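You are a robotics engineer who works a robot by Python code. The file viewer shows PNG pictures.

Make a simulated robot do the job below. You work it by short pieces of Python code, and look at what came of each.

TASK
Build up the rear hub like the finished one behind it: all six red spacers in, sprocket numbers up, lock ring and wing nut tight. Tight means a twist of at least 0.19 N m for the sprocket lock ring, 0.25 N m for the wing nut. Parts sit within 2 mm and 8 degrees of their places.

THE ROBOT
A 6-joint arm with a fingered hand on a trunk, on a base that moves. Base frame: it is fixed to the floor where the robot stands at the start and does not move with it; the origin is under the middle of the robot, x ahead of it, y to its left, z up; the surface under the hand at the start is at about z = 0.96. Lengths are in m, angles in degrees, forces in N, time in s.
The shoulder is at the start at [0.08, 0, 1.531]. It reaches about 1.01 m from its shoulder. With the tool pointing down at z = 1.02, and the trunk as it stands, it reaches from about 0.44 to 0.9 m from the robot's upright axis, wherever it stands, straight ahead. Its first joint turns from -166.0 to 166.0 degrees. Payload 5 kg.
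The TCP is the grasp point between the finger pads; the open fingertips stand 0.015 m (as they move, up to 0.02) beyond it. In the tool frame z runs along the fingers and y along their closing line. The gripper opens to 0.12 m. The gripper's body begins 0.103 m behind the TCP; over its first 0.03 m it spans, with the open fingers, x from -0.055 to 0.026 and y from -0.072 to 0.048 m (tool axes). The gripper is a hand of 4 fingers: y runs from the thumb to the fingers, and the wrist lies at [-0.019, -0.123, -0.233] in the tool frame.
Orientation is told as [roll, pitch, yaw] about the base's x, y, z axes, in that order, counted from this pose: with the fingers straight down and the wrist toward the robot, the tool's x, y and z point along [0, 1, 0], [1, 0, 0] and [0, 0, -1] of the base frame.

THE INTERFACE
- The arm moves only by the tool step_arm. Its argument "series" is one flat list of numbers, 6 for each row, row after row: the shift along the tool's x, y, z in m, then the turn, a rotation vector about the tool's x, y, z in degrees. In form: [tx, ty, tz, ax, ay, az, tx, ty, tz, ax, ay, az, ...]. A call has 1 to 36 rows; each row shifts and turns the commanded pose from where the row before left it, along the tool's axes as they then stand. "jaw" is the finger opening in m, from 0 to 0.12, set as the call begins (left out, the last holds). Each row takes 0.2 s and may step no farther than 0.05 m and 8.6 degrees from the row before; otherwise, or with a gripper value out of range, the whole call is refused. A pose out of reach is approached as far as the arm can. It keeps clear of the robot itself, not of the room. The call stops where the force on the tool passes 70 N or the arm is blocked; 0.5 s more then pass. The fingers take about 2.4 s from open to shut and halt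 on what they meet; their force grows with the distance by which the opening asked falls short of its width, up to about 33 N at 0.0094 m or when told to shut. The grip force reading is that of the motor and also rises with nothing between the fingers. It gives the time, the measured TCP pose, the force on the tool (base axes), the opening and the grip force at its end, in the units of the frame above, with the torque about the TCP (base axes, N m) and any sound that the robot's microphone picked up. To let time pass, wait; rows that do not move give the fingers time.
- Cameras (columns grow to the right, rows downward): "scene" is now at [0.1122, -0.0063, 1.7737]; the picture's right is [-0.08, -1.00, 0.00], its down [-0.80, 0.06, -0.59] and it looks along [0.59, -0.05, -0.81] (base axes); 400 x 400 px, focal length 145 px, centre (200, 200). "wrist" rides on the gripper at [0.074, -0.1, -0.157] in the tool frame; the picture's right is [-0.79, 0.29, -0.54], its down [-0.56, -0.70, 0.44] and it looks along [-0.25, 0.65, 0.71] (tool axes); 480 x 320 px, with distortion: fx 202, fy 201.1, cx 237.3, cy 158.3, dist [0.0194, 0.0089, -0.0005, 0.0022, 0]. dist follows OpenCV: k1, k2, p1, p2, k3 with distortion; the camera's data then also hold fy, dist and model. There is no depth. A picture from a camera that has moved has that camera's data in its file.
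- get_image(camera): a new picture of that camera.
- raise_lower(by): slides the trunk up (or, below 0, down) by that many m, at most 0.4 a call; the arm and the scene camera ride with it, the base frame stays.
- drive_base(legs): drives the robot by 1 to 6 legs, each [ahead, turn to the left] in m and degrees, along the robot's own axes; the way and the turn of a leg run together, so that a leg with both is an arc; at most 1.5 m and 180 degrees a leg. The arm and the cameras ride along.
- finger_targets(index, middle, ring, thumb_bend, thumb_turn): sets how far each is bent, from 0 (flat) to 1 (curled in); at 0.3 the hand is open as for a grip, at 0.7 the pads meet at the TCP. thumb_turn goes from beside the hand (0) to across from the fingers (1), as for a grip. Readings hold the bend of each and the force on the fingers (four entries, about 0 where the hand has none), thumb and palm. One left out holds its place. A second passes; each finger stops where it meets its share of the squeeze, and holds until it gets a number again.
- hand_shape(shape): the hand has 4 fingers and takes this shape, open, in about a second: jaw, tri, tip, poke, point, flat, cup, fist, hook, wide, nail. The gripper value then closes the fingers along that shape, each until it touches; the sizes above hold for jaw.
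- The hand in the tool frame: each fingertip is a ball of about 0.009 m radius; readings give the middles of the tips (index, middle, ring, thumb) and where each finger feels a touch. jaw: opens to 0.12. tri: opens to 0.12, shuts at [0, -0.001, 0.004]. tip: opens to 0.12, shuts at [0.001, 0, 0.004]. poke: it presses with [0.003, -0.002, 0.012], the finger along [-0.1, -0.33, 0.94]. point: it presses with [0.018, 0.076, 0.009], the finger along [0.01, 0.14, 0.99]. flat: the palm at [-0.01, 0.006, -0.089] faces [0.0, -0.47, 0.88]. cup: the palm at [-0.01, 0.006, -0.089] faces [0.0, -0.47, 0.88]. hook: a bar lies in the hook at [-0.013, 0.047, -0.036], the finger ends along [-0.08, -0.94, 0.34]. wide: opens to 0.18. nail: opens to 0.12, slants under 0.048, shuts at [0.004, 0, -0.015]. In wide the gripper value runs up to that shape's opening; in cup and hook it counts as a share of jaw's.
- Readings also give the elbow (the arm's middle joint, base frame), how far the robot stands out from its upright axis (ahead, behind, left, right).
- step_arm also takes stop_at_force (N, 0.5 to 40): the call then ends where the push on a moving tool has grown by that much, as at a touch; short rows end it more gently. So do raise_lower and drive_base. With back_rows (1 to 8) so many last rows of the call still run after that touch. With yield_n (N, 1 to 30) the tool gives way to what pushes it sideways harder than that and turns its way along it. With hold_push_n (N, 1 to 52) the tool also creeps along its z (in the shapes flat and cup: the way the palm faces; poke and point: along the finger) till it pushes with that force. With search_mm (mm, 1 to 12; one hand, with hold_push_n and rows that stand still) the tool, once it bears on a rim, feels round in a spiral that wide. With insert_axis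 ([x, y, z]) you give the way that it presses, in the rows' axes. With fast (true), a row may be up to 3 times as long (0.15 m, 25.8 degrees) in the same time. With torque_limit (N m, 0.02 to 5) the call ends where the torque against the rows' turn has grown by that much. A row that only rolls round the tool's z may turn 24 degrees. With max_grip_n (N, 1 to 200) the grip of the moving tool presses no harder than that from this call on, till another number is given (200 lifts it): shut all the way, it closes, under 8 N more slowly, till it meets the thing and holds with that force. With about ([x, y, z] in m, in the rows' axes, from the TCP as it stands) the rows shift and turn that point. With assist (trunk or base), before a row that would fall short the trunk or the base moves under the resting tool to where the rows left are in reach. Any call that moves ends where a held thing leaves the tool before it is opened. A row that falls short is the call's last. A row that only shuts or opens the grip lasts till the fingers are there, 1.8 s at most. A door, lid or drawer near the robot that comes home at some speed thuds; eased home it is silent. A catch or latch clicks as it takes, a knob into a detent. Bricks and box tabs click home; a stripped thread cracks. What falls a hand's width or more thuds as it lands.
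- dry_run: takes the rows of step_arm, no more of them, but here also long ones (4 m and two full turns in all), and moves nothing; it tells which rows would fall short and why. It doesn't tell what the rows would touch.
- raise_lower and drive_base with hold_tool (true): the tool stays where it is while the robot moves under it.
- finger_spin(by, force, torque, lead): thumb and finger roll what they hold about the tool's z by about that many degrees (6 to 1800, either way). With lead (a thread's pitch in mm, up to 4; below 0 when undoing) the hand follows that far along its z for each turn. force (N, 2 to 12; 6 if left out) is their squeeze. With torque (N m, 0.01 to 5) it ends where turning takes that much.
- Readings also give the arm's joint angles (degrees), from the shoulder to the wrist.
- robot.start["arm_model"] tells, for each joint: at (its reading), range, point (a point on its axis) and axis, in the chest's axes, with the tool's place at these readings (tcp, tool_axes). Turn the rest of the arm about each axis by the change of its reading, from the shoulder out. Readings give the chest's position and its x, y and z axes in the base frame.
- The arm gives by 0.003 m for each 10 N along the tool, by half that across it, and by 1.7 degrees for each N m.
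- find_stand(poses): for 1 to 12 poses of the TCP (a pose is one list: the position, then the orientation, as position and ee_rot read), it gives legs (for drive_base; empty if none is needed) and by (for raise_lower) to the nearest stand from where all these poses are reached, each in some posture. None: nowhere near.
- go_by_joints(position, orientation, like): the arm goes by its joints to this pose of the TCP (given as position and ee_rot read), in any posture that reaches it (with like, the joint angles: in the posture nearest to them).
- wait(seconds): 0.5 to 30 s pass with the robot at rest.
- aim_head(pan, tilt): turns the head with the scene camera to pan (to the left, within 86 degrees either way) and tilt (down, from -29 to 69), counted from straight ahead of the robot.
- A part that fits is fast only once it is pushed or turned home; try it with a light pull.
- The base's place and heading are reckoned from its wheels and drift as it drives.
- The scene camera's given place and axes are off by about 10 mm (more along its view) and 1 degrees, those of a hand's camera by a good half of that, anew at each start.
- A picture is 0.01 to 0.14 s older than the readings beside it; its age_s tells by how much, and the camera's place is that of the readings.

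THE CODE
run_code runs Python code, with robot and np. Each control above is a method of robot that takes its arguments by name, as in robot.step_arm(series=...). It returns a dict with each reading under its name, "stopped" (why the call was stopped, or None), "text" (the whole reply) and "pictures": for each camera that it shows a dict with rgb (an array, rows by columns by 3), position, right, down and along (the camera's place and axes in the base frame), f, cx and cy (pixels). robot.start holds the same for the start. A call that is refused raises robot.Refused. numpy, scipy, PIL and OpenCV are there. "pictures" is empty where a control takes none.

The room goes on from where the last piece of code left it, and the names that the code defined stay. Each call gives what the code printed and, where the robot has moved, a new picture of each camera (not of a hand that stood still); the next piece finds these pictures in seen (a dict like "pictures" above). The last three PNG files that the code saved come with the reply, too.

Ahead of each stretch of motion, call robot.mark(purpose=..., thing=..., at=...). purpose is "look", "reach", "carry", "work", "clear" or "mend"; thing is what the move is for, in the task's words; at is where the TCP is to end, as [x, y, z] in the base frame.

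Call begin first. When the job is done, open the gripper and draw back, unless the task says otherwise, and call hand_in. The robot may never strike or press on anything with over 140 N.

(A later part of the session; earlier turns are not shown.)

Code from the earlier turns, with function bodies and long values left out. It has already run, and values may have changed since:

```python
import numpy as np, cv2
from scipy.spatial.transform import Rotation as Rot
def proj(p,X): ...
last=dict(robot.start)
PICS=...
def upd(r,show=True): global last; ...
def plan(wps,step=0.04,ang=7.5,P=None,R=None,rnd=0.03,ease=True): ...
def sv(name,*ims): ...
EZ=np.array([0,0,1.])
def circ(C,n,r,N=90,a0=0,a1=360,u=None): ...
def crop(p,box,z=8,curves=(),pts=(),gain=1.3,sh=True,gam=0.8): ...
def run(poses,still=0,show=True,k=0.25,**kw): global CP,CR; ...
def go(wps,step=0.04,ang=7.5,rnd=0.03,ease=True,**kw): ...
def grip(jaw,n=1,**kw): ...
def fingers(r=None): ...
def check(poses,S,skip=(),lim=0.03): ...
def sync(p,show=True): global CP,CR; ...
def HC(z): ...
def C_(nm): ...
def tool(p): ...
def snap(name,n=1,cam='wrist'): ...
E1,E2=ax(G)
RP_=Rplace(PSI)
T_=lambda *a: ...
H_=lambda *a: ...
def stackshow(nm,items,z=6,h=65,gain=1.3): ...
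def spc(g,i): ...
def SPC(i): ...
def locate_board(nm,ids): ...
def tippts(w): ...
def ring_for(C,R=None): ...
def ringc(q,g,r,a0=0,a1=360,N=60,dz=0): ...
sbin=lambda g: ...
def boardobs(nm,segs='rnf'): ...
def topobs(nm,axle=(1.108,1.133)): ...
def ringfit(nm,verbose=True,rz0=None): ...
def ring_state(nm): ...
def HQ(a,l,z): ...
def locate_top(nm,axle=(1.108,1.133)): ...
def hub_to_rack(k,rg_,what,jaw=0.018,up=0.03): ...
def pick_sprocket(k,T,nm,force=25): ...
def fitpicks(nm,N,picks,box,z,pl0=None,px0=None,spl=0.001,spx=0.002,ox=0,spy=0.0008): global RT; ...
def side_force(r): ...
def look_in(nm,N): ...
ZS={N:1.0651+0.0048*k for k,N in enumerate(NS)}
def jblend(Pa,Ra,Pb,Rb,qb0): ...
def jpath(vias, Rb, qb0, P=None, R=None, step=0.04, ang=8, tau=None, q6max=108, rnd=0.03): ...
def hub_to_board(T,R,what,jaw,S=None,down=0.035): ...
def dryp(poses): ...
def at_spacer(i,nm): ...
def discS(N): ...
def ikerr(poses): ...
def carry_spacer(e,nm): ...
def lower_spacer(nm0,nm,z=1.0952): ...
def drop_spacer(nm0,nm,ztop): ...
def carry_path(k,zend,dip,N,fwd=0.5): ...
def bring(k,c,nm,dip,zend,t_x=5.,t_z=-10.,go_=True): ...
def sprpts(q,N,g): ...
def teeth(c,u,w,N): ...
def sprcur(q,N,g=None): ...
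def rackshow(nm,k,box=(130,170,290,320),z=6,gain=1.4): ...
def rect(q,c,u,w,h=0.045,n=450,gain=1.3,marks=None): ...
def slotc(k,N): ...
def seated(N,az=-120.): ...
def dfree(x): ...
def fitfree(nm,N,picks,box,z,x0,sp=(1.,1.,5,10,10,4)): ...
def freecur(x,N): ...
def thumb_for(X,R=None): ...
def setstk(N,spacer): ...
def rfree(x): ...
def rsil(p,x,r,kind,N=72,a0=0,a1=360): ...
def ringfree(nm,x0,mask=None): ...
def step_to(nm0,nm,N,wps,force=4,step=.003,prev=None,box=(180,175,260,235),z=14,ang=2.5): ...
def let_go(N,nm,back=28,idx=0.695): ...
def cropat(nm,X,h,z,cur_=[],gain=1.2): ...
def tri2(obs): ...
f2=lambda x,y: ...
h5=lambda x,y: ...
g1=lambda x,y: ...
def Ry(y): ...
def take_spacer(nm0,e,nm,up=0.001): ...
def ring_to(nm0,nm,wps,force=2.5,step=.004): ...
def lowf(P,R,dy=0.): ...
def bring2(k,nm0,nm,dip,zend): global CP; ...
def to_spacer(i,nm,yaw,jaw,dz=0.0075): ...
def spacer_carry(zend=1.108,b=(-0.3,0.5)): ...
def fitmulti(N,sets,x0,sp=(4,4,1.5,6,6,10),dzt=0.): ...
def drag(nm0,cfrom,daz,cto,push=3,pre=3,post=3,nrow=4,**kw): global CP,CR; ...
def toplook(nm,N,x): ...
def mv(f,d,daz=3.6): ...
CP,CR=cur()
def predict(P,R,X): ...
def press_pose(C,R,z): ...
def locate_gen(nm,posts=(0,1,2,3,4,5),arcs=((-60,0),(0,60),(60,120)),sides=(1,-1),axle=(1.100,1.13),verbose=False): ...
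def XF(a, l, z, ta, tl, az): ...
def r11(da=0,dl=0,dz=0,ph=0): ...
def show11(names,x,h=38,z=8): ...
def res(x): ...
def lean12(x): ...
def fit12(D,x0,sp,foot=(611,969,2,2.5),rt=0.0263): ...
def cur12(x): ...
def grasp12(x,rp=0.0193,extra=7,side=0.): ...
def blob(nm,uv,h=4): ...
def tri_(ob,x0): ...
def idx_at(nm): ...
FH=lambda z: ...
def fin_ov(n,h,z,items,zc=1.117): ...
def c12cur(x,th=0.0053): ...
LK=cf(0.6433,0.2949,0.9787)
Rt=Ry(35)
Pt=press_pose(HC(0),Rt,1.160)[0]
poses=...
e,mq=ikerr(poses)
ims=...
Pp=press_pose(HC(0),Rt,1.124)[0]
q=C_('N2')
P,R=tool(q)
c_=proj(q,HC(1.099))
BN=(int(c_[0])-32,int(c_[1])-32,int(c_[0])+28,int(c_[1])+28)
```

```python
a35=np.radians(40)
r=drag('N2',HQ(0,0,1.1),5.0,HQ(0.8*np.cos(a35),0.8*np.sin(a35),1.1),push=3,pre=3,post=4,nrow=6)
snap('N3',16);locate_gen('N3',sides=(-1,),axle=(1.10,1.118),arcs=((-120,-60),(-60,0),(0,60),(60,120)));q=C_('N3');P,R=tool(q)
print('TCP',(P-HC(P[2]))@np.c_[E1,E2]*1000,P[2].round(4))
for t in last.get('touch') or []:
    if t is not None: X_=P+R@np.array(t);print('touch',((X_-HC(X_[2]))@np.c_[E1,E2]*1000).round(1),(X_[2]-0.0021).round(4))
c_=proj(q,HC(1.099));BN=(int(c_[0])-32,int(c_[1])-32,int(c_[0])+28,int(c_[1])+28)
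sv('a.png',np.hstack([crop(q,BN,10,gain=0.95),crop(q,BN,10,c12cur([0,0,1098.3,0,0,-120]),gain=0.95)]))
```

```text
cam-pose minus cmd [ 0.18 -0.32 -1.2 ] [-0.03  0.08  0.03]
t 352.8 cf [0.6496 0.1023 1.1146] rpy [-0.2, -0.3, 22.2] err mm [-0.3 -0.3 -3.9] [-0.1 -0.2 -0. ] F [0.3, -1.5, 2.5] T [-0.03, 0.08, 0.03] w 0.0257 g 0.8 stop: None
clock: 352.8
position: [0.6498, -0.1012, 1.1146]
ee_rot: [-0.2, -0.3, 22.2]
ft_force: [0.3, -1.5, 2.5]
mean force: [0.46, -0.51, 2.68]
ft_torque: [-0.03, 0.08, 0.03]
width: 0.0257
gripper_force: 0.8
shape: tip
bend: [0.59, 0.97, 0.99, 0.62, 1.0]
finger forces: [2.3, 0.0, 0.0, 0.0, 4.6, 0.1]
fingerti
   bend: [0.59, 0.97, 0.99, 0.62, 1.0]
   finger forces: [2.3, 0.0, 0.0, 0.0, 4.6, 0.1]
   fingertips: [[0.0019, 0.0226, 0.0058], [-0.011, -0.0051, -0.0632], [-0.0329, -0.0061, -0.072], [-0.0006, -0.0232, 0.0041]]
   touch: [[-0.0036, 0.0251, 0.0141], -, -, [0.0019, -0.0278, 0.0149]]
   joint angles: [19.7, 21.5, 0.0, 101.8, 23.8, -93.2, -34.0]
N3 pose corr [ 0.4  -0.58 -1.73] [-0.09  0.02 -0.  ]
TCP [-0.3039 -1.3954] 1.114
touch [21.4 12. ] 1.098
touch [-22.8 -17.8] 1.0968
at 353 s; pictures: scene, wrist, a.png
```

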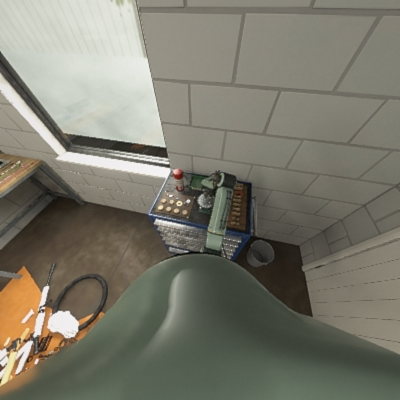

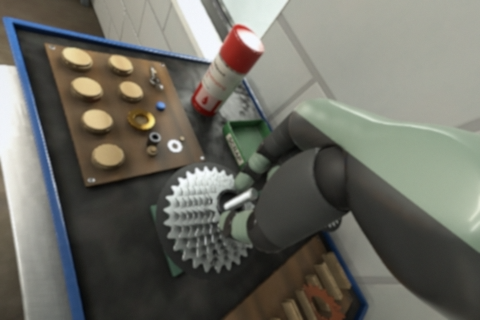

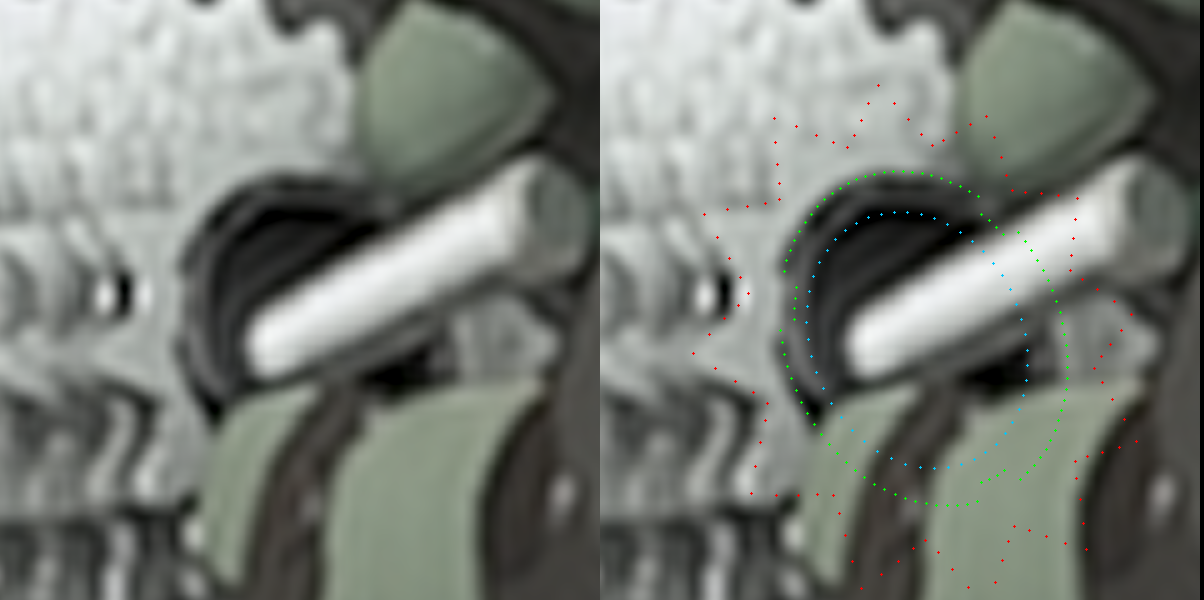

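```python
sync(PICS['N3']);ZS[12]=1.0987;setstk(12,False)
RL=Ry(-40)
def over(C,R,z,dy=0.0016,dx=0.0005): return np.r_[(np.array(C)-R@np.array([dx,dy,0]))[:2],z]
TL=over(LK,RL,0.9845)
robot.mark(purpose='clear',thing='12 tooth sprocket',at=list(HC(1.16)))
r=run(plan([(np.r_[CP[:2],1.159],Ry(25))],0.022,8,P=CP,R=CR,ease=False))
robot.mark(purpose='reach',thing='lock ring',at=list(TL))
poses=plan([(np.r_[(TL*.55+CP*.45)[:2],1.155],Ry(-15)),(TL+EZ*0.085,RL),(TL+EZ*0.028,RL)],0.035,8,P=CP,R=CR,rnd=0.03)
check(poses,tippts(0.052),skip=('board',));e,mq=ikerr(poses);print(e,mq)
if e<0.5 and mq<114.3:
    r=run(poses,jaw=0.052);fingers()
    snap('N4',12);locate_board('N4',range(6));q=C_('N4')
    sv('a.png',cropat('N4',LK,60,9,[circ(LK,EZ,.020,60),circ(LK,EZ,.011,40)],gain=1.1))
```

```text
cam-pose minus cmd [ 0.79 -0.7  -0.6 ] [ 0.02 -0.03 -0.1 ]
t 353.8 cf [0.6495 0.1013 1.1575] rpy [0.2, -0.2, 6.9] err mm [-1.2 -0.2 -1.5] [ 0.2 -0.2 -0.3] F [-0.6, -0.1, -0.9] T [0.03, 0.01, 0.02] w 0.027 g 0.1 stop: None
rows 12 near: {'hub': (0.026, 0)} ik err 0.0 q end [-18.  28.   0.  73. -36. -91.  72.] max dq [ 4.  2.  0.  7.  7.  4. 10.]
3.787539174661822e-11 97.7962704798891
t 356.6 cf [0.6399 0.2962 1.0119] rpy [-0.1, 0.1, -57.8] err mm [-1.6  1.2 -0.6] [0.  0.1 0. ] F [-0.3, -0.5, 0.2] T [-0.01, 0.01, -0.01] w 0.0512 g 0.0 stop: None
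   bend: [0.52, 0.93, 0.95, 0.53, 1.0]
   finger forces: [0.1, 0.1, 0.1, 0.0, 0.1, 0.0]
   fingertips: [[-0.0001, 0.0352, 0.0045], [-0.0121, -0.0036, -0.0546], [-0.0336, -0.009, -0.0662], [0.0, -0.0362, 0.0039]]
   joint angles: [-18.4, 28.5, 0.0, 72.5, -35.8, -90.9, 72.3]
N4 pose corr [-0.19  0.43 -1.59] [ 0.07 -0.01  0.17]
at 357 s; pictures: scene, wrist, a.png
```

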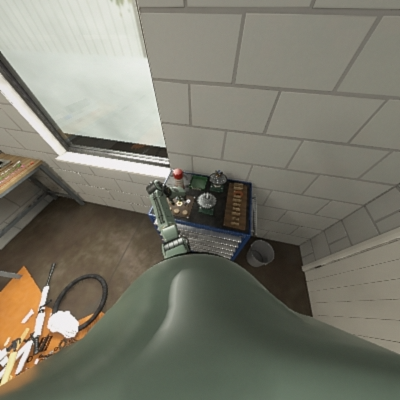

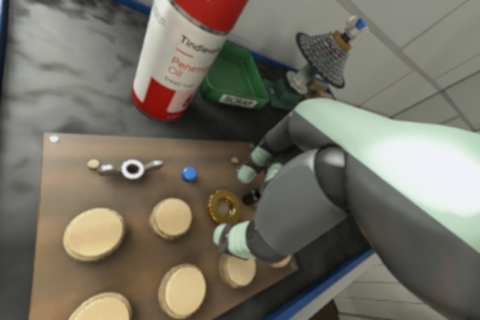

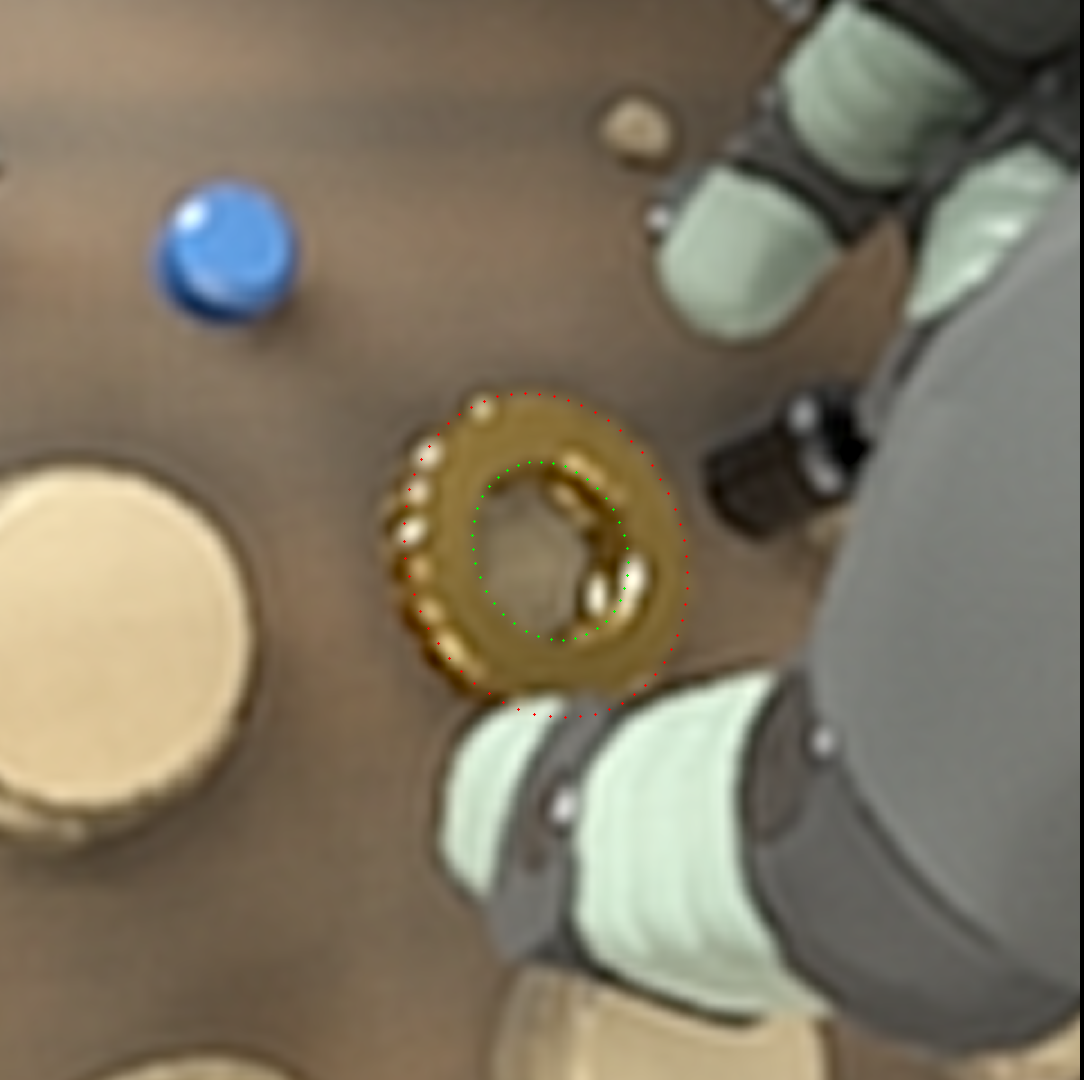

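```python
sync(PICS['N4'])
TL=over(LK,RL,0.9862)
r=go([(TL+EZ*0.012,RL),(TL,RL)],step=0.009,rnd=0.003,stop_at_force=3);fingers()
snap('N5',12);locate_board('N5',range(6));q=C_('N5');P,R=tool(q);print('ring top centre in tool',(R.T@(LK-P)*1000).round(2))
sv('a.png',cropat('N5',LK,50,10,[circ(LK,EZ,.020,60),circ(LK,EZ,.011,40)],gain=1.1))
```

```text
cam-pose minus cmd [-0.9   1.82 -2.6 ] [-0.01  0.2   0.06]
t 358.0 cf [0.6429 0.2947 0.9896] rpy [-0.1, 0.1, -57.8] err mm [ 0.8 -1.2  3.4] [0.  0.1 0. ] F [1.5, 0.1, 0.5] T [0.03, 0.03, 0.0] w 0.0512 g 0.2 stop: None
   bend: [0.52, 0.93, 0.95, 0.53, 1.0]
   finger forces: [0.0, 0.0, 0.0, 0.0, 0.0, 0.0]
   fingertips: [[-0.0001, 0.0352, 0.0045], [-0.0121, -0.0036, -0.0546], [-0.0336, -0.009, -0.0662], [0.0, -0.0362, 0.0039]]
   joint angles: [-18.3, 28.3, 0.0, 69.0, -35.8, -87.7, 74.3]
N5 pose corr [-0.12 -0.27 -1.23] [ 0.03 -0.01  0.18]
ring top centre in tool [0.8  2.5  8.34]
at 358 s; pictures: scene, wrist, a.png
```

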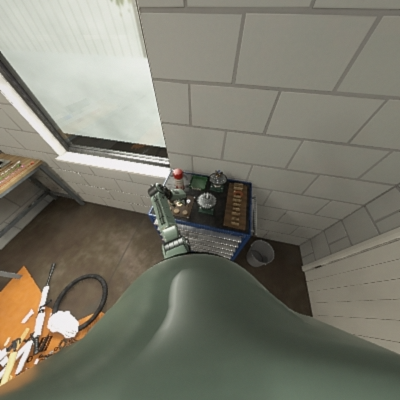

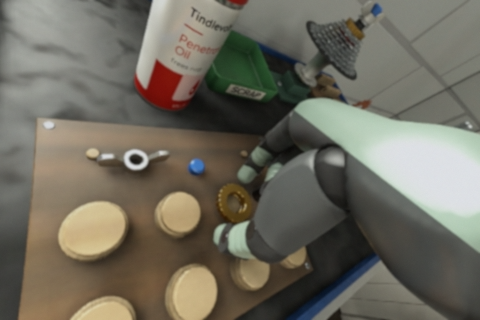

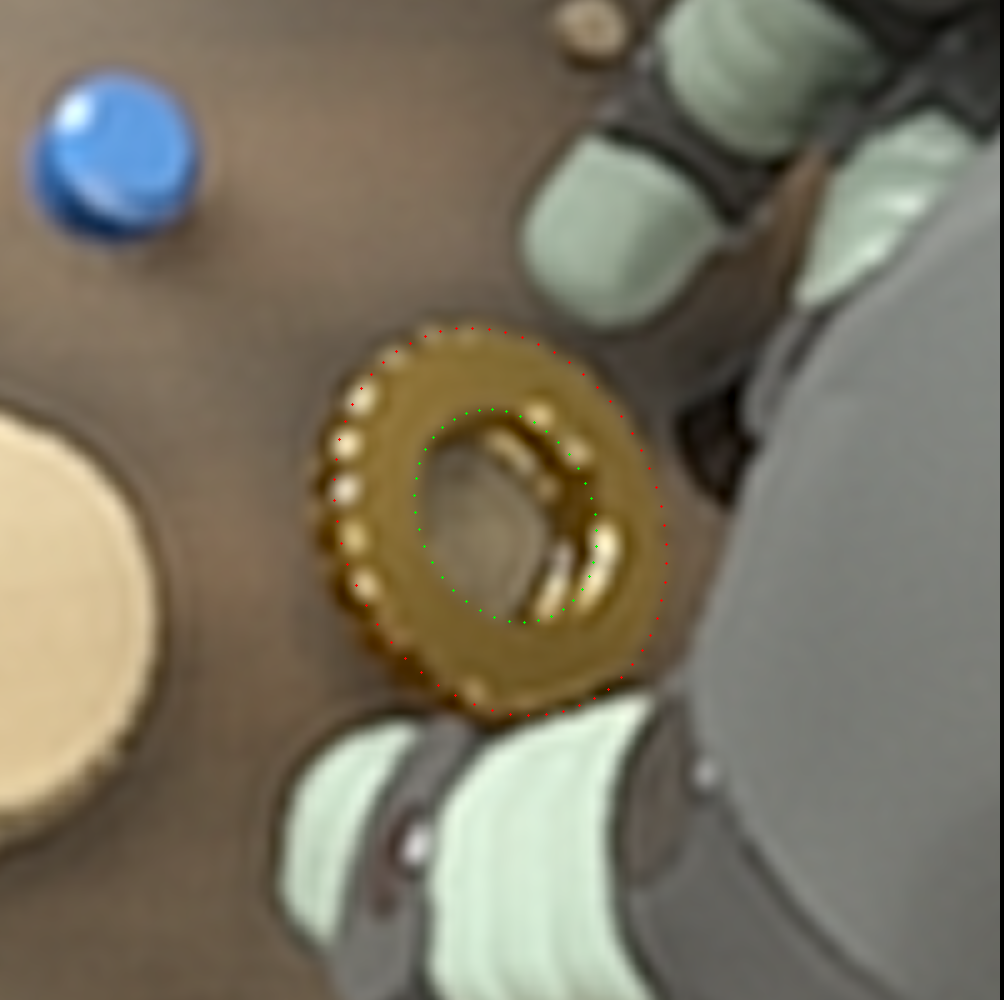

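```python
sync(PICS['N5'])
r=grip(0.0,n=3,max_grip_n=12);fingers()
if last['width']>0.03:
    robot.mark(purpose='carry',thing='lock ring',at=list(HC(1.118)))
    r=run(plan([(CP+EZ*0.02,CR)],0.008,P=CP,R=CR,ease=False));fingers()
snap('N6',14);q=C_('N6');P,R=tool(q)
cl=P+R@np.array([0.0008,0.002,0.0083])
BL=(200,172,270,237)
sv('a.png',crop(q,BL,15,[circ(cl,R[:,2],.020,60),circ(cl,R[:,2],.011,40)],gain=1.1))
```

```text
cam-pose minus cmd [-0.91  0.88 -0.  ] [0.02 0.2  0.2 ]
t 359.7 cf [0.6435 0.2955 0.9933] rpy [0.0, -0.1, -57.7] err mm [ 2.3 -1.2  6.3] [-0.1 -0.3 -0.1] F [3.2, -0.2, 5.5] T [-0.03, -0.04, 0.03] w 0.0293 g 7.6 stop: None
   bend: [0.63, 0.97, 0.99, 0.61, 1.0]
   finger forces: [4.7, 0.0, 0.0, 0.0, 2.9, 0.0]
   fingertips: [[0.0015, 0.0197, 0.004], [-0.0114, -0.0038, -0.063], [-0.0328, -0.0071, -0.0719], [0.0005, -0.0195, 0.0014]]
   touch: [[0.0001, 0.0182, 0.0119], -, -, [-0.0001, -0.0182, 0.012]]
   joint angles: [-18.2, 28.2, 0.0, 69.6, -35.9, -87.8, 74.2]
at 360 s; pictures: scene, wrist, a.png
```

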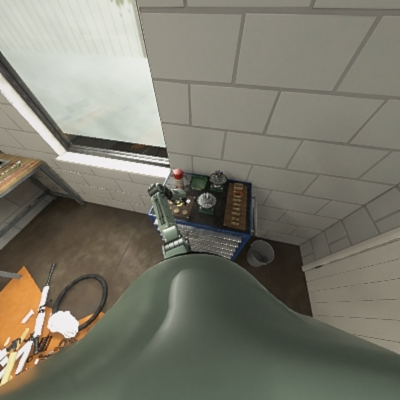

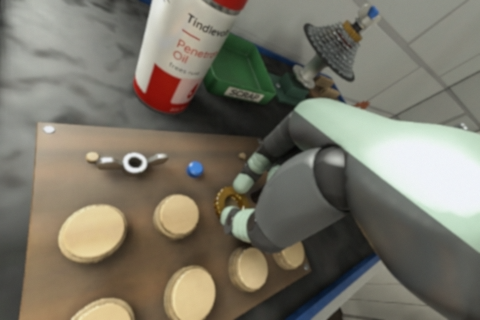

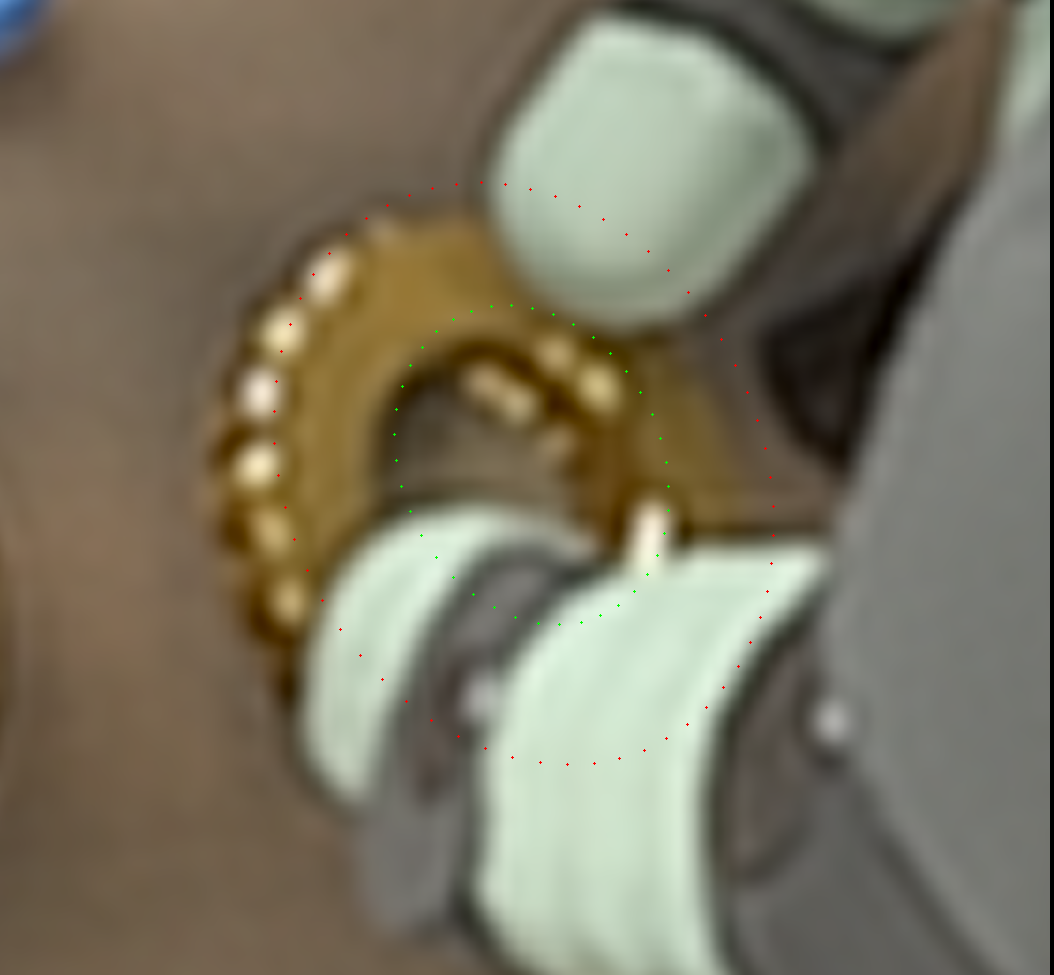

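```python
locate_board('N6',range(6));sync(PICS['N6'])
robot.mark(purpose='mend',thing='lock ring',at=list(TL))
r=run(plan([(np.r_[TL[:2],1.016],RL)],0.012,P=CP,R=CR,ease=False),jaw=0.046)
r=upd(robot.hand_shape(shape='nail'));fingers()
r=grip(0.047);fingers()
snap('N7',12);locate_board('N7',range(6));q=C_('N7')
sv('a.png',cropat('N7',LK,70,7.5,[circ(LK,EZ,.020,60),circ(LK,EZ,.011,40)],gain=1.1))
```

```text
N6 pose corr [-0.01  0.37 -1.43] [ 0.06 -0.01  0.14]
cam-pose minus cmd [ 0.64 -0.55  3.7 ] [-0.03 -0.38 -0.04]
t 360.8 cf [0.6432 0.2956 1.0145] rpy [-0.1, -0.1, -57.8] err mm [ 1.4 -0.4 -1.5] [-0.1  0.   0. ] F [0.3, 0.6, 0.1] T [0.01, 0.01, 0.02] w 0.0454 g 0.0 stop: None
t 361.7 P [0.7026, 0.0846, 1.0145] rpy [-0.1, -0.1, -57.8] F [0.2, 0.2, 0.9] T [0.01, -0.02, -0.01] w 0.1142 g 0.0 stop: None
   bend: [0.31, 0.93, 0.95, 0.3, 0.97]
   finger forces: [0.0, 0.1, 0.1, 0.1, 0.0, 0.1]
   fingertips: [[0.0002, 0.0677, 0.0022], [-0.0117, -0.0041, -0.0563], [-0.0331, -0.0093, -0.0651], [0.0002, -0.0687, 0.0025]]
   joint angles: [-18.2, 28.5, 0.0, 72.8, -35.8, -90.9, 72.0]
t 363.6 cf [0.6431 0.2954 1.0144] rpy [-0.1, -0.1, -57.8] err mm [ 0.9 -0.5 -1.2] [-0.1  0.   0. ] F [-0.1, -0.1, 0.1] T [0.02, 0.0, -0.01] w 0.0438 g 0.0 stop: None
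   bend: [0.67, 0.94, 0.96, 0.45, 1.0]
   finger forces: [0.1, 0.0, 0.0, 0.0, 0.0, 0.0]
   fingertips: [[0.0023, 0.0302, -0.016], [-0.0111, -0.005, -0.0569], [-0.0328, -0.0081, -0.0671], [0.002, -0.0314, -0.0155]]
   joint angles: [-18.2, 28.5, 0.0, 72.8, -35.8, -90.8, 72.0]
N7 pose corr [-0.02  0.96 -1.32] [ 0.06 -0.    0.16]
at 364 s; pictures: scene, wrist, a.png
```

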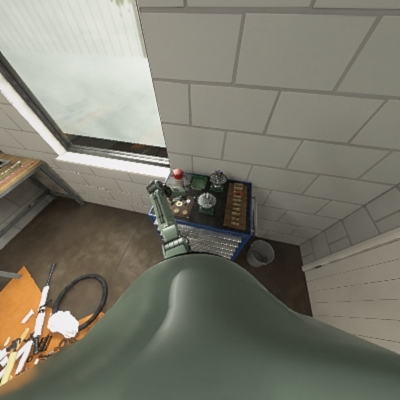

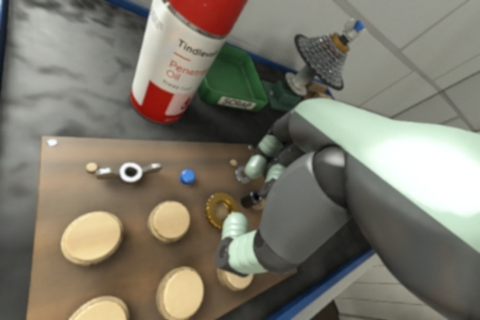

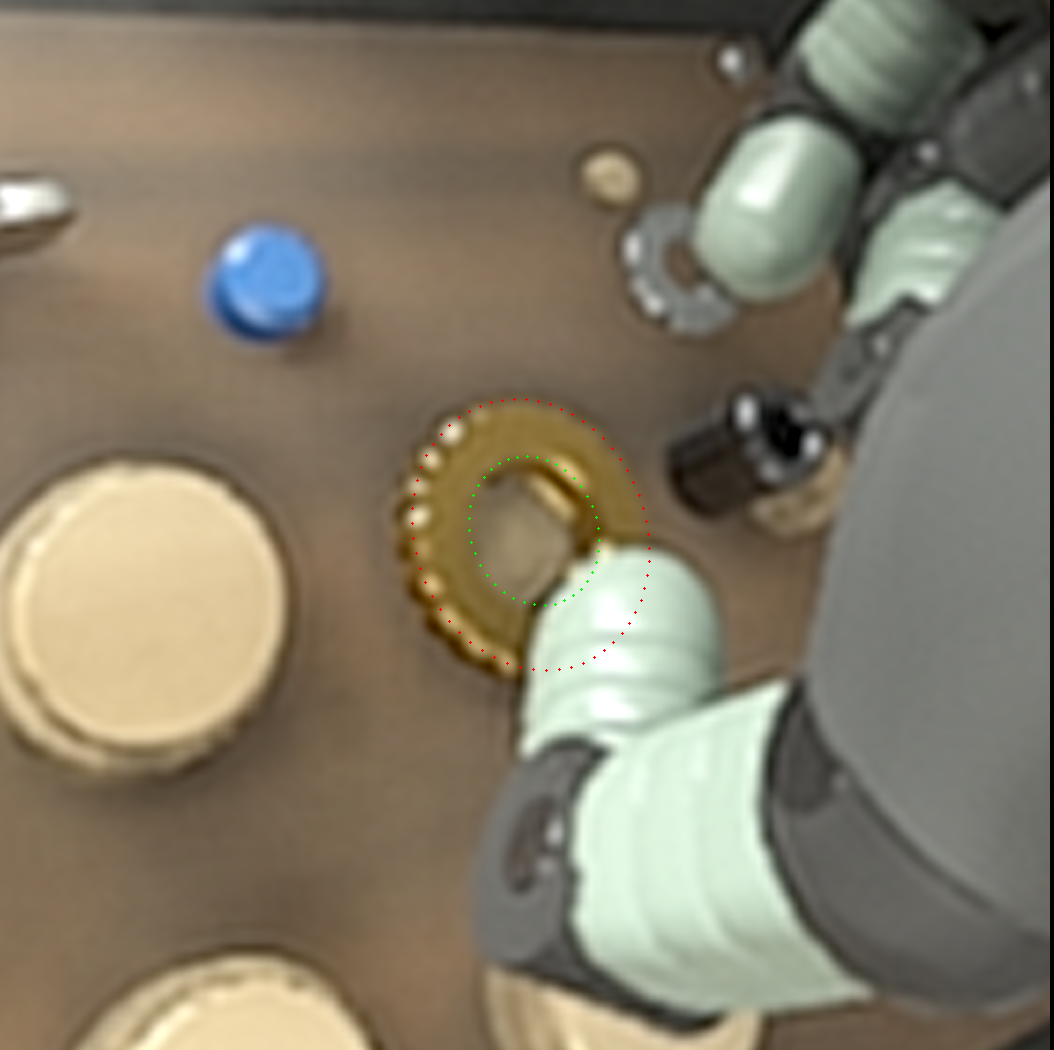

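```python
for nm,p in PICS.items():
    rd=p.get('rd') or {}
    t=rd.get('touch')
    if t and (t[1] is not None or t[2] is not None) and rd['finger forces'][1]+rd['finger forces'][2]>0.25:
        P,R=tool(C_(nm)) if p['rgb'].shape[1]==480 else (None,None)
        if P is not None: print(nm,t[1],t[2],rd['finger forces'],rd['bend'],rd['fingertips'][1],'axle top in tool',(R.T@(HC(1.137)-P)*1000).round(1))
q=C_('N7');P,R=tool(q);ft=np.array(last['fingertips'])
cs=[circ(P+R@(t+[0,.0016,.002]),P+R@t-q['position'],.008,40) for t in ft[[0,1,3]]]
sv('a.png',crop(q,(205,125,315,275),7,cs,gain=1.0))
```

```text
A6 [-0.0139, 0.0004, 0.0037] [-0.0364, 0.0, -0.0003] [9.4, 4.5, 3.7, 0.0, 17.2, 0.0] [0.71, 0.7, 0.7, 0.7, 1.0] [-0.0139, 0.0073, 0.0042] axle top in tool [ 196.3 -264.2  -55.2]
B1 [-0.0138, -0.0009, 0.0036] [-0.0354, -0.0021, -0.0009] [11.9, 3.7, 1.9, 0.0, 17.1, 0.1] [0.7, 0.71, 0.71, 0.7, 1.0] [-0.0139, 0.0073, 0.0042] axle top in tool [21.4 43.7 48.8]
B2 [-0.0142, -0.0001, 0.0034] [-0.0345, -0.0018, -0.0009] [11.8, 3.6, 1.9, 0.1, 17.1, 0.1] [0.7, 0.71, 0.71, 0.7, 1.0] [-0.0139, 0.0073, 0.0042] axle top in tool [ -0.4 -29.7  47.6]
B3 [-0.0129, -0.0005, 0.0028] [-0.0339, -0.0029, -0.0015] [12.3, 3.7, 1.7, 0.0, 18.4, 0.0] [0.7, 0.71, 0.71, 0.7, 1.0] [-0.0135, 0.0054, 0.0039] axle top in tool [ -1.7 -43.8  45.8]
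B4 [-0.0128, -0.0002, 0.0031] [-0.0352, -0.0019, -0.001] [13.6, 3.4, 2.5, 0.0, 20.2, 0.0] [0.7, 0.71, 0.71, 0.7, 1.0] [-0.0131, 0.0071, 0.0041] axle top in tool [  0.8 -43.5  45.7]
B5 [-0.0126, -0.0004, 0.0028] [-0.0345, -0.002, 0.0006] [13.6, 3.4, 2.6, 0.0, 19.4, 0.0] [0.7, 0.71, 0.71, 0.7, 1.0] [-0.0131, 0.0071, 0.0041] axle top in tool [  0.5 -43.8  47. ]
B6 [-0.0132, -0.0012, 0.002] [-0.0354, -0.0018, -0.0003] [13.7, 2.9, 2.7, 0.0, 18.8, 0.0] [0.71, 0.71, 0.71, 0.7, 1.0] [-0.0131, 0.0071, 0.0041] axle top in tool [  3.2 -73.3  45.6]
C2 [-0.0133, 0.0, 0.0047] [-0.0359, -0.0002, 0.0013] [5.3, 4.9, 2.9, 0.1, 13.2, 0.1] [0.7, 0.7, 0.7, 0.7, 1.0] [-0.0152, 0.007, 0.0053] axle top in tool [ 198.5 -227.3  -67.5]
C3 [-0.0132, 0.0006, 0.0041] [-0.0337, -0.0023, -0.0018] [14.2, 6.8, 2.0, 0.0, 22.1, 0.0] [0.7, 0.71, 0.71, 0.7, 1.0] [-0.0135, 0.0062, 0.0033] axle top in tool [  1.6 -24.7  42.6]
C4 [-0.0131, 0.0001, 0.0041] [-0.0347, -0.0034, -0.0017] [13.8, 7.4, 1.4, 0.0, 23.9, 0.1] [0.7, 0.71, 0.71, 0.71, 1.0] [-0.0135, 0.0062, 0.0033] axle top in tool [  4.8 -40.3  42.7]
C5 [-0.0133, 0.0, 0.004] [-0.0352, -0.0025, -0.0013] [13.9, 10.6, 0.9, 0.0, 23.2, 0.0] [0.7, 0.71, 0.71, 0.71, 1.0] [-0.0135, 0.0062, 0.0033] axle top in tool [  5.4 -38.9  44.8]
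C6 [-0.0121, -0.0005, 0.0039] [-0.0342, -0.0046, -0.0013] [15.1, 10.3, 0.9, 0.0, 23.9, 0.0] [0.7, 0.71, 0.71, 0.7, 1.0] [-0.0135, 0.0062, 0.0033] axle top in tool [  5.3 -38.4  45.2]
C7 [-0.0121, -0.0006, 0.0034] [-0.0341, -0.0036, 0.0004] [17.5, 8.1, 0.6, 0.1, 24.1, 0.0] [0.7, 0.71, 0.71, 0.7, 1.0] [-0.0135, 0.0062, 0.0033] axle top in tool [  3.5 -27.4  35.6]
C8 [-0.0117, 0.0003, 0.0034] [-0.0346, -0.0038, 0.0001] [16.6, 7.7, 0.9, 0.0, 23.9, 0.0] [0.7, 0.71, 0.71, 0.7, 1.0] [-0.0135, 0.0062, 0.0033] axle top in tool [  4.2 -36.8  35.4]
C9 [-0.0118, 0.0003, 0.0031] [-0.0343, -0.004, -0.0008] [15.5, 6.8, 1.5, 0.0, 25.3, 0.1] [0.7, 0.71, 0.71, 0.7, 1.0] [-0.0135, 0.0062, 0.0033] axle top in tool [  4.3 -41.   39.9]
C10 [-0.0116, -0.0003, 0.0041] [-0.0345, -0.0039, -0.0004] [17.0, 7.4, 0.9, 0.0, 23.2, 0.0] [0.7, 0.71, 0.71, 0.7, 1.0] [-0.0135, 0.0062, 0.0033] axle top in tool [  3.5 -41.9  40.3]
D5 [-0.0065, 0.0003, -0.0387] None [9.8, 1.1, 0.0, 0.1, 9.1, 0.0] [0.59, 1.0, 1.0, 0.57, 1.0] [-0.0116, -0.003, -0.0692] axle top in tool [ -1.   -0.1 -36.2]
D6 [-0.0062, -0.0002, -0.0384] None [0.1, 0.7, 0.1, 0.1, 0.0, 0.0] [0.53, 1.0, 1.0, 0.52, 1.0] [-0.0116, -0.003, -0.0692] axle top in tool [ -0.6   1.  -36.1]
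G3 [-0.0057, 0.0039, -0.0379] None [9.0, 1.7, 0.0, 0.1, 8.7, 0.0] [0.57, 1.0, 1.0, 0.59, 1.0] [-0.011, -0.0029, -0.069] axle top in tool [ -0.7   2.7 -35.9]
G4 [-0.0065, 0.0031, -0.0377] None [0.0, 1.4, 0.0, 0.0, 0.1, 0.1] [0.52, 1.0, 1.0, 0.51, 1.0] [-0.011, -0.0029, -0.069] axle top in tool [ -0.5   2.9 -36. ]
H4 [-0.0078, 0.0036, -0.0359] None [5.3, 0.7, 0.0, 0.0, 4.6, 0.0] [0.57, 1.0, 1.0, 0.58, 1.0] [-0.0111, -0.0028, -0.0683] axle top in tool [ -2.4   2.7 -33.7]
H5 [-0.0071, 0.003, -0.0361] None [0.0, 1.1, 0.1, 0.0, 0.0, 0.0] [0.53, 1.0, 1.0, 0.51, 1.0] [-0.01, -0.0031, -0.069] axle top in tool [ -2.9   3.1 -33.5]
H6 [-0.0067, 0.0017, -0.0304] None [0.0, 1.9, 0.0, 0.0, 0.0, 0.0] [0.58, 0.93, 0.95, 0.58, 1.0] [-0.0114, -0.0045, -0.0562] axle top in tool [  0.4   2.5 -27.7]
at 364 s; pictures: a.png
```

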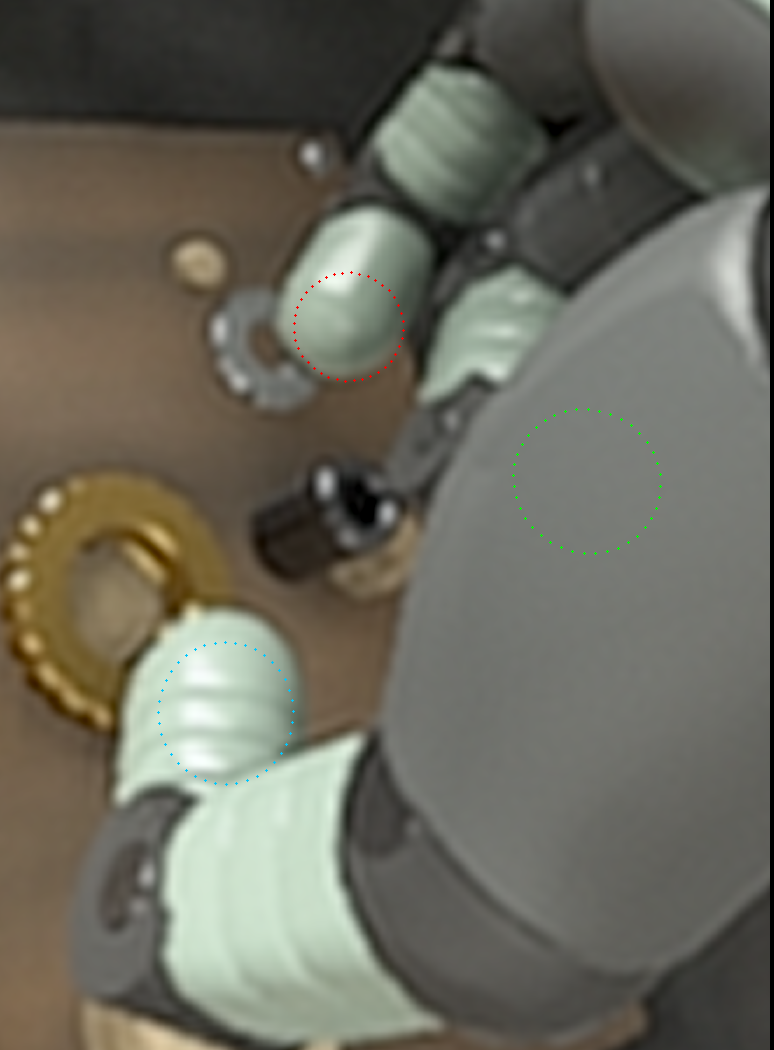

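```python
sync(PICS['N7'])
def tilt(R,th=3.): return R@Rot.from_rotvec([0,np.radians(th),0]).as_matrix()
NP=np.array([0.0025,0.0012,-0.010])   # pinch point of the nail shape in the tool (camera frame)
RLn=tilt(RL)
def nail_at(X,R): return np.array(X)-R@NP
Tn=nail_at(np.r_[LK[:2],0.9745],RLn);print(Tn)
r=go([(Tn+EZ*0.016,RLn),(Tn+EZ*0.004,RLn)],step=0.015,rnd=0.003,jaw=0.051);fingers()
snap('N8',12);locate_board('N8',range(6));q=C_('N8');P,R=tool(q);print('ring top centre in tool',(R.T@(LK-P)*1000).round(2))
sv('a.png',cropat('N8',LK,55,9,[circ(LK,EZ,.020,60),circ(LK,EZ,.011,40)],gain=1.1))
```

```text
cam-pose minus cmd [-0.35  0.32 -2.98] [0.1  0.06 0.14]
[0.7003 0.0841 0.9644]
t 364.8 cf [0.6412 0.2937 0.9693] rpy [3.0, 0.1, -58.3] err mm [-0.  -0.5  0.9] [ 0.1  0.1 -0.5] F [-0.9, -0.6, -0.8] T [0.05, -0.01, 0.0] w 0.0507 g 0.1 stop: None
   bend: [0.61, 0.93, 0.95, 0.42, 1.0]
   finger forces: [0.1, 0.1, 0.1, 0.0, 0.0, 0.0]
   fingertips: [[0.0022, 0.0348, -0.0131], [-0.0106, -0.0033, -0.0562], [-0.0327, -0.0085, -0.0654], [0.0022, -0.0353, -0.0139]]
   joint angles: [-17.9, 26.1, 0.0, 69.1, -35.3, -83.7, 77.5]
N8 pose corr [-0.82  0.7  -1.76] [0.08 0.01 0.23]
ring top centre in tool [  2.7    2.   -10.06]
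at 365 s; pictures: scene, wrist, a.png
```

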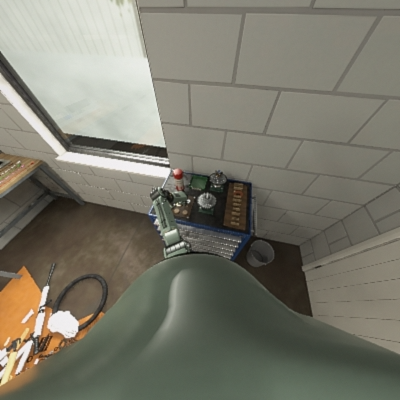

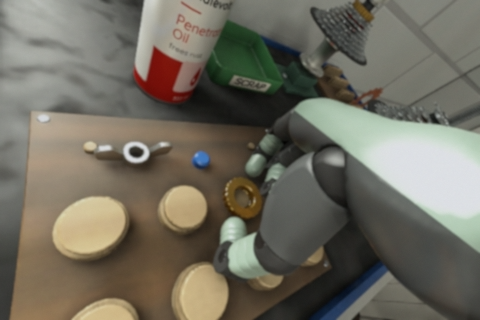

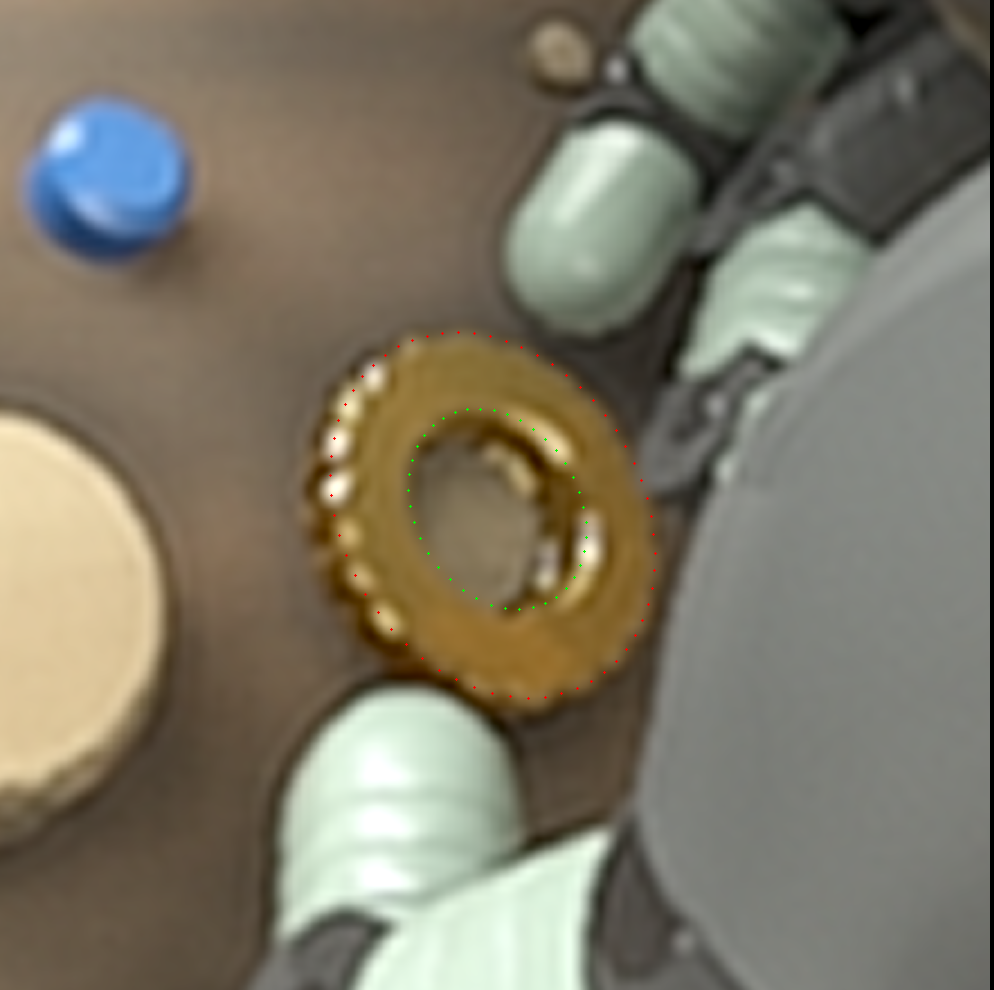

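```python
sync(PICS['N8'])
r=go([(CP-EZ*0.010,CR)],step=0.0015,ease=False,stop_at_force=1.5);fingers()
snap('N9',12);locate_board('N9',range(6));q=C_('N9');P,R=tool(q);print('TCP z',P[2].round(4),'ring top centre in tool',(R.T@(LK-P)*1000).round(2))
sv('a.png',cropat('N9',LK,55,9,[circ(LK,EZ,.020,60),circ(LK,EZ,.011,40)],gain=1.1))
```

```text
cam-pose minus cmd [-0.57  0.7  -0.1 ] [-0.02 -0.07 -0.12]
t 366.1 cf [0.6416 0.293  0.9691] rpy [3.0, 0.1, -58.2] err mm [ 0.7 -1.8 10.6] [ 0.1  0.1 -0.1] F [0.4, -0.1, 0.7] T [0.03, 0.0, 0.03] w 0.0507 g 0.0 stop: stopped in row 4: the force on the tool changed by as much as was asked; the commanded pose now lies on the row's line, as far along as the tool got
   bend: [0.61, 0.93, 0.95, 0.42, 1.0]
   finger forces: [0.1, 0.0, 0.0, 0.0, 0.4, 0.1]
   fingertips: [[0.0022, 0.0348, -0.0131], [-0.0106, -0.0033, -0.0562], [-0.0327, -0.0085, -0.0654], [0.0022, -0.0353, -0.0139]]
   touch: [-, -, -, [0.0008, -0.0666, -0.0159]]
   joint angles: [-17.9, 26.2, 0.0, 68.6, -35.3, -83.2, 77.8]
N9 pose corr [-0.01  0.82 -1.52] [0.05 0.01 0.25]
TCP z 0.9671 ring top centre in tool [  2.53   1.67 -11.53]
at 366 s; pictures: scene, wrist, a.png
```

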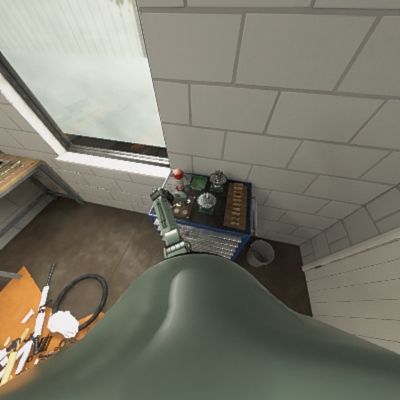

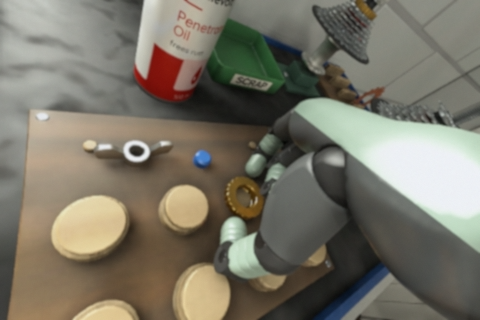

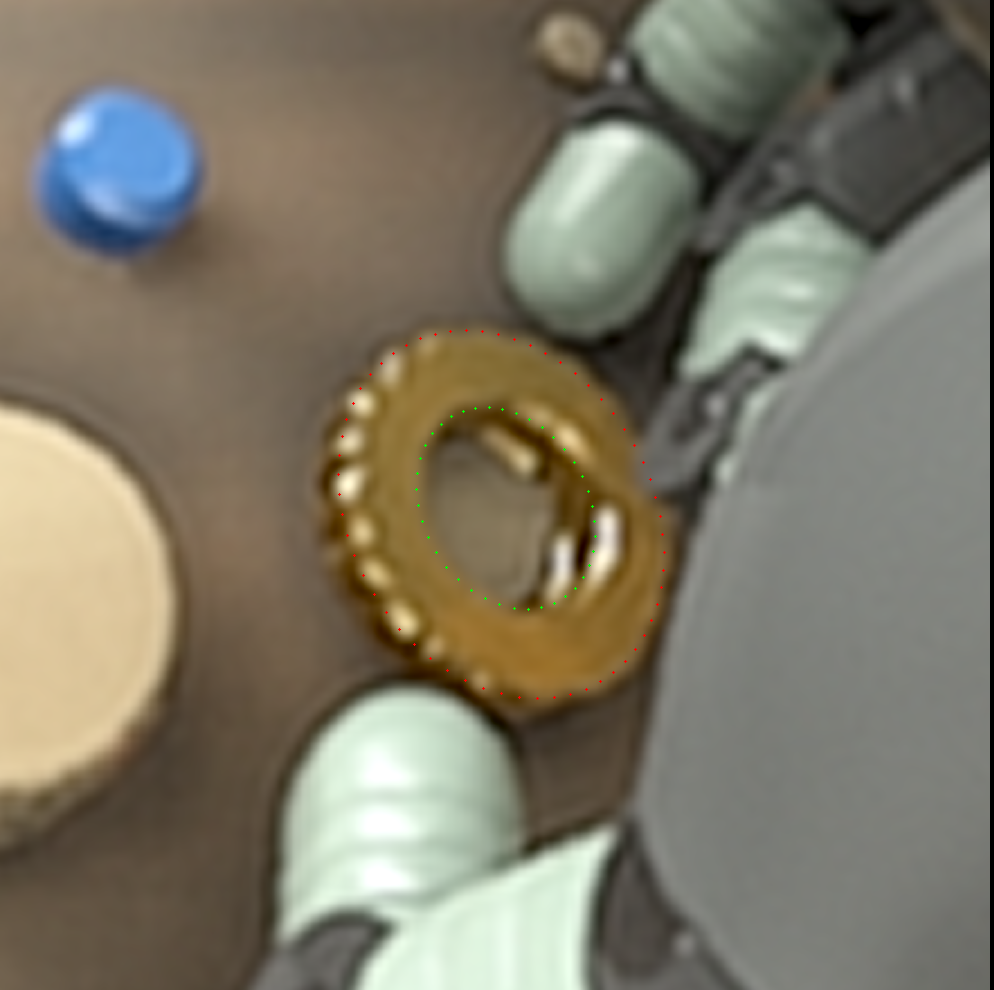

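```python
sync(PICS['N9'])
RLn=tilt(Ry(-26));Tn=nail_at(np.r_[LK[:2],0.9730],RLn)
r=go([(nail_at(np.r_[LK[:2],0.9785],RLn),RLn),(Tn-EZ*0.001,RLn)],step=0.002,ang=7,rnd=0.001,ease=False,stop_at_force=1.5);fingers()
snap('N10',12);locate_board('N10',range(6));q=C_('N10');P,R=tool(q);print('TCP z',P[2].round(4),'ring top centre in tool',(R.T@(LK-P)*1000).round(2))
sv('a.png',cropat('N10',LK,55,9,[circ(LK,EZ,.020,60),circ(LK,EZ,.011,40)],gain=1.1))
```

```text
cam-pose minus cmd [-0.37  1.71 -2.05] [-0.04  0.01  0.14]
t 367.7 cf [0.6422 0.2941 0.966 ] rpy [2.9, -0.1, -43.9] err mm [1.  0.2 4.1] [-0.1 -0.  -0.1] F [-0.3, -0.1, -0.4] T [0.0, 0.03, 0.02] w 0.0504 g 0.0 stop: stopped in row 6: the force on the tool changed by as much as was asked; the commanded pose now lies on the row's line, as far along as the tool got
   bend: [0.61, 0.93, 0.95, 0.42, 1.0]
   finger forces: [0.1, 0.0, 0.0, 0.0, 0.0, 0.1]
   fingertips: [[0.0022, 0.0348, -0.0131], [-0.0106, -0.0033, -0.0562], [-0.0327, -0.0085, -0.0654], [0.0022, -0.0353, -0.0139]]
   joint angles: [-16.0, 22.1, 0.0, 74.8, -31.1, -76.2, 62.8]
N10 pose corr [-0.04 -0.66 -1.67] [0.03 0.   0.16]
TCP z 0.9643 ring top centre in tool [  2.41   1.29 -14.25]
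at 368 s; pictures: scene, wrist, a.png
```

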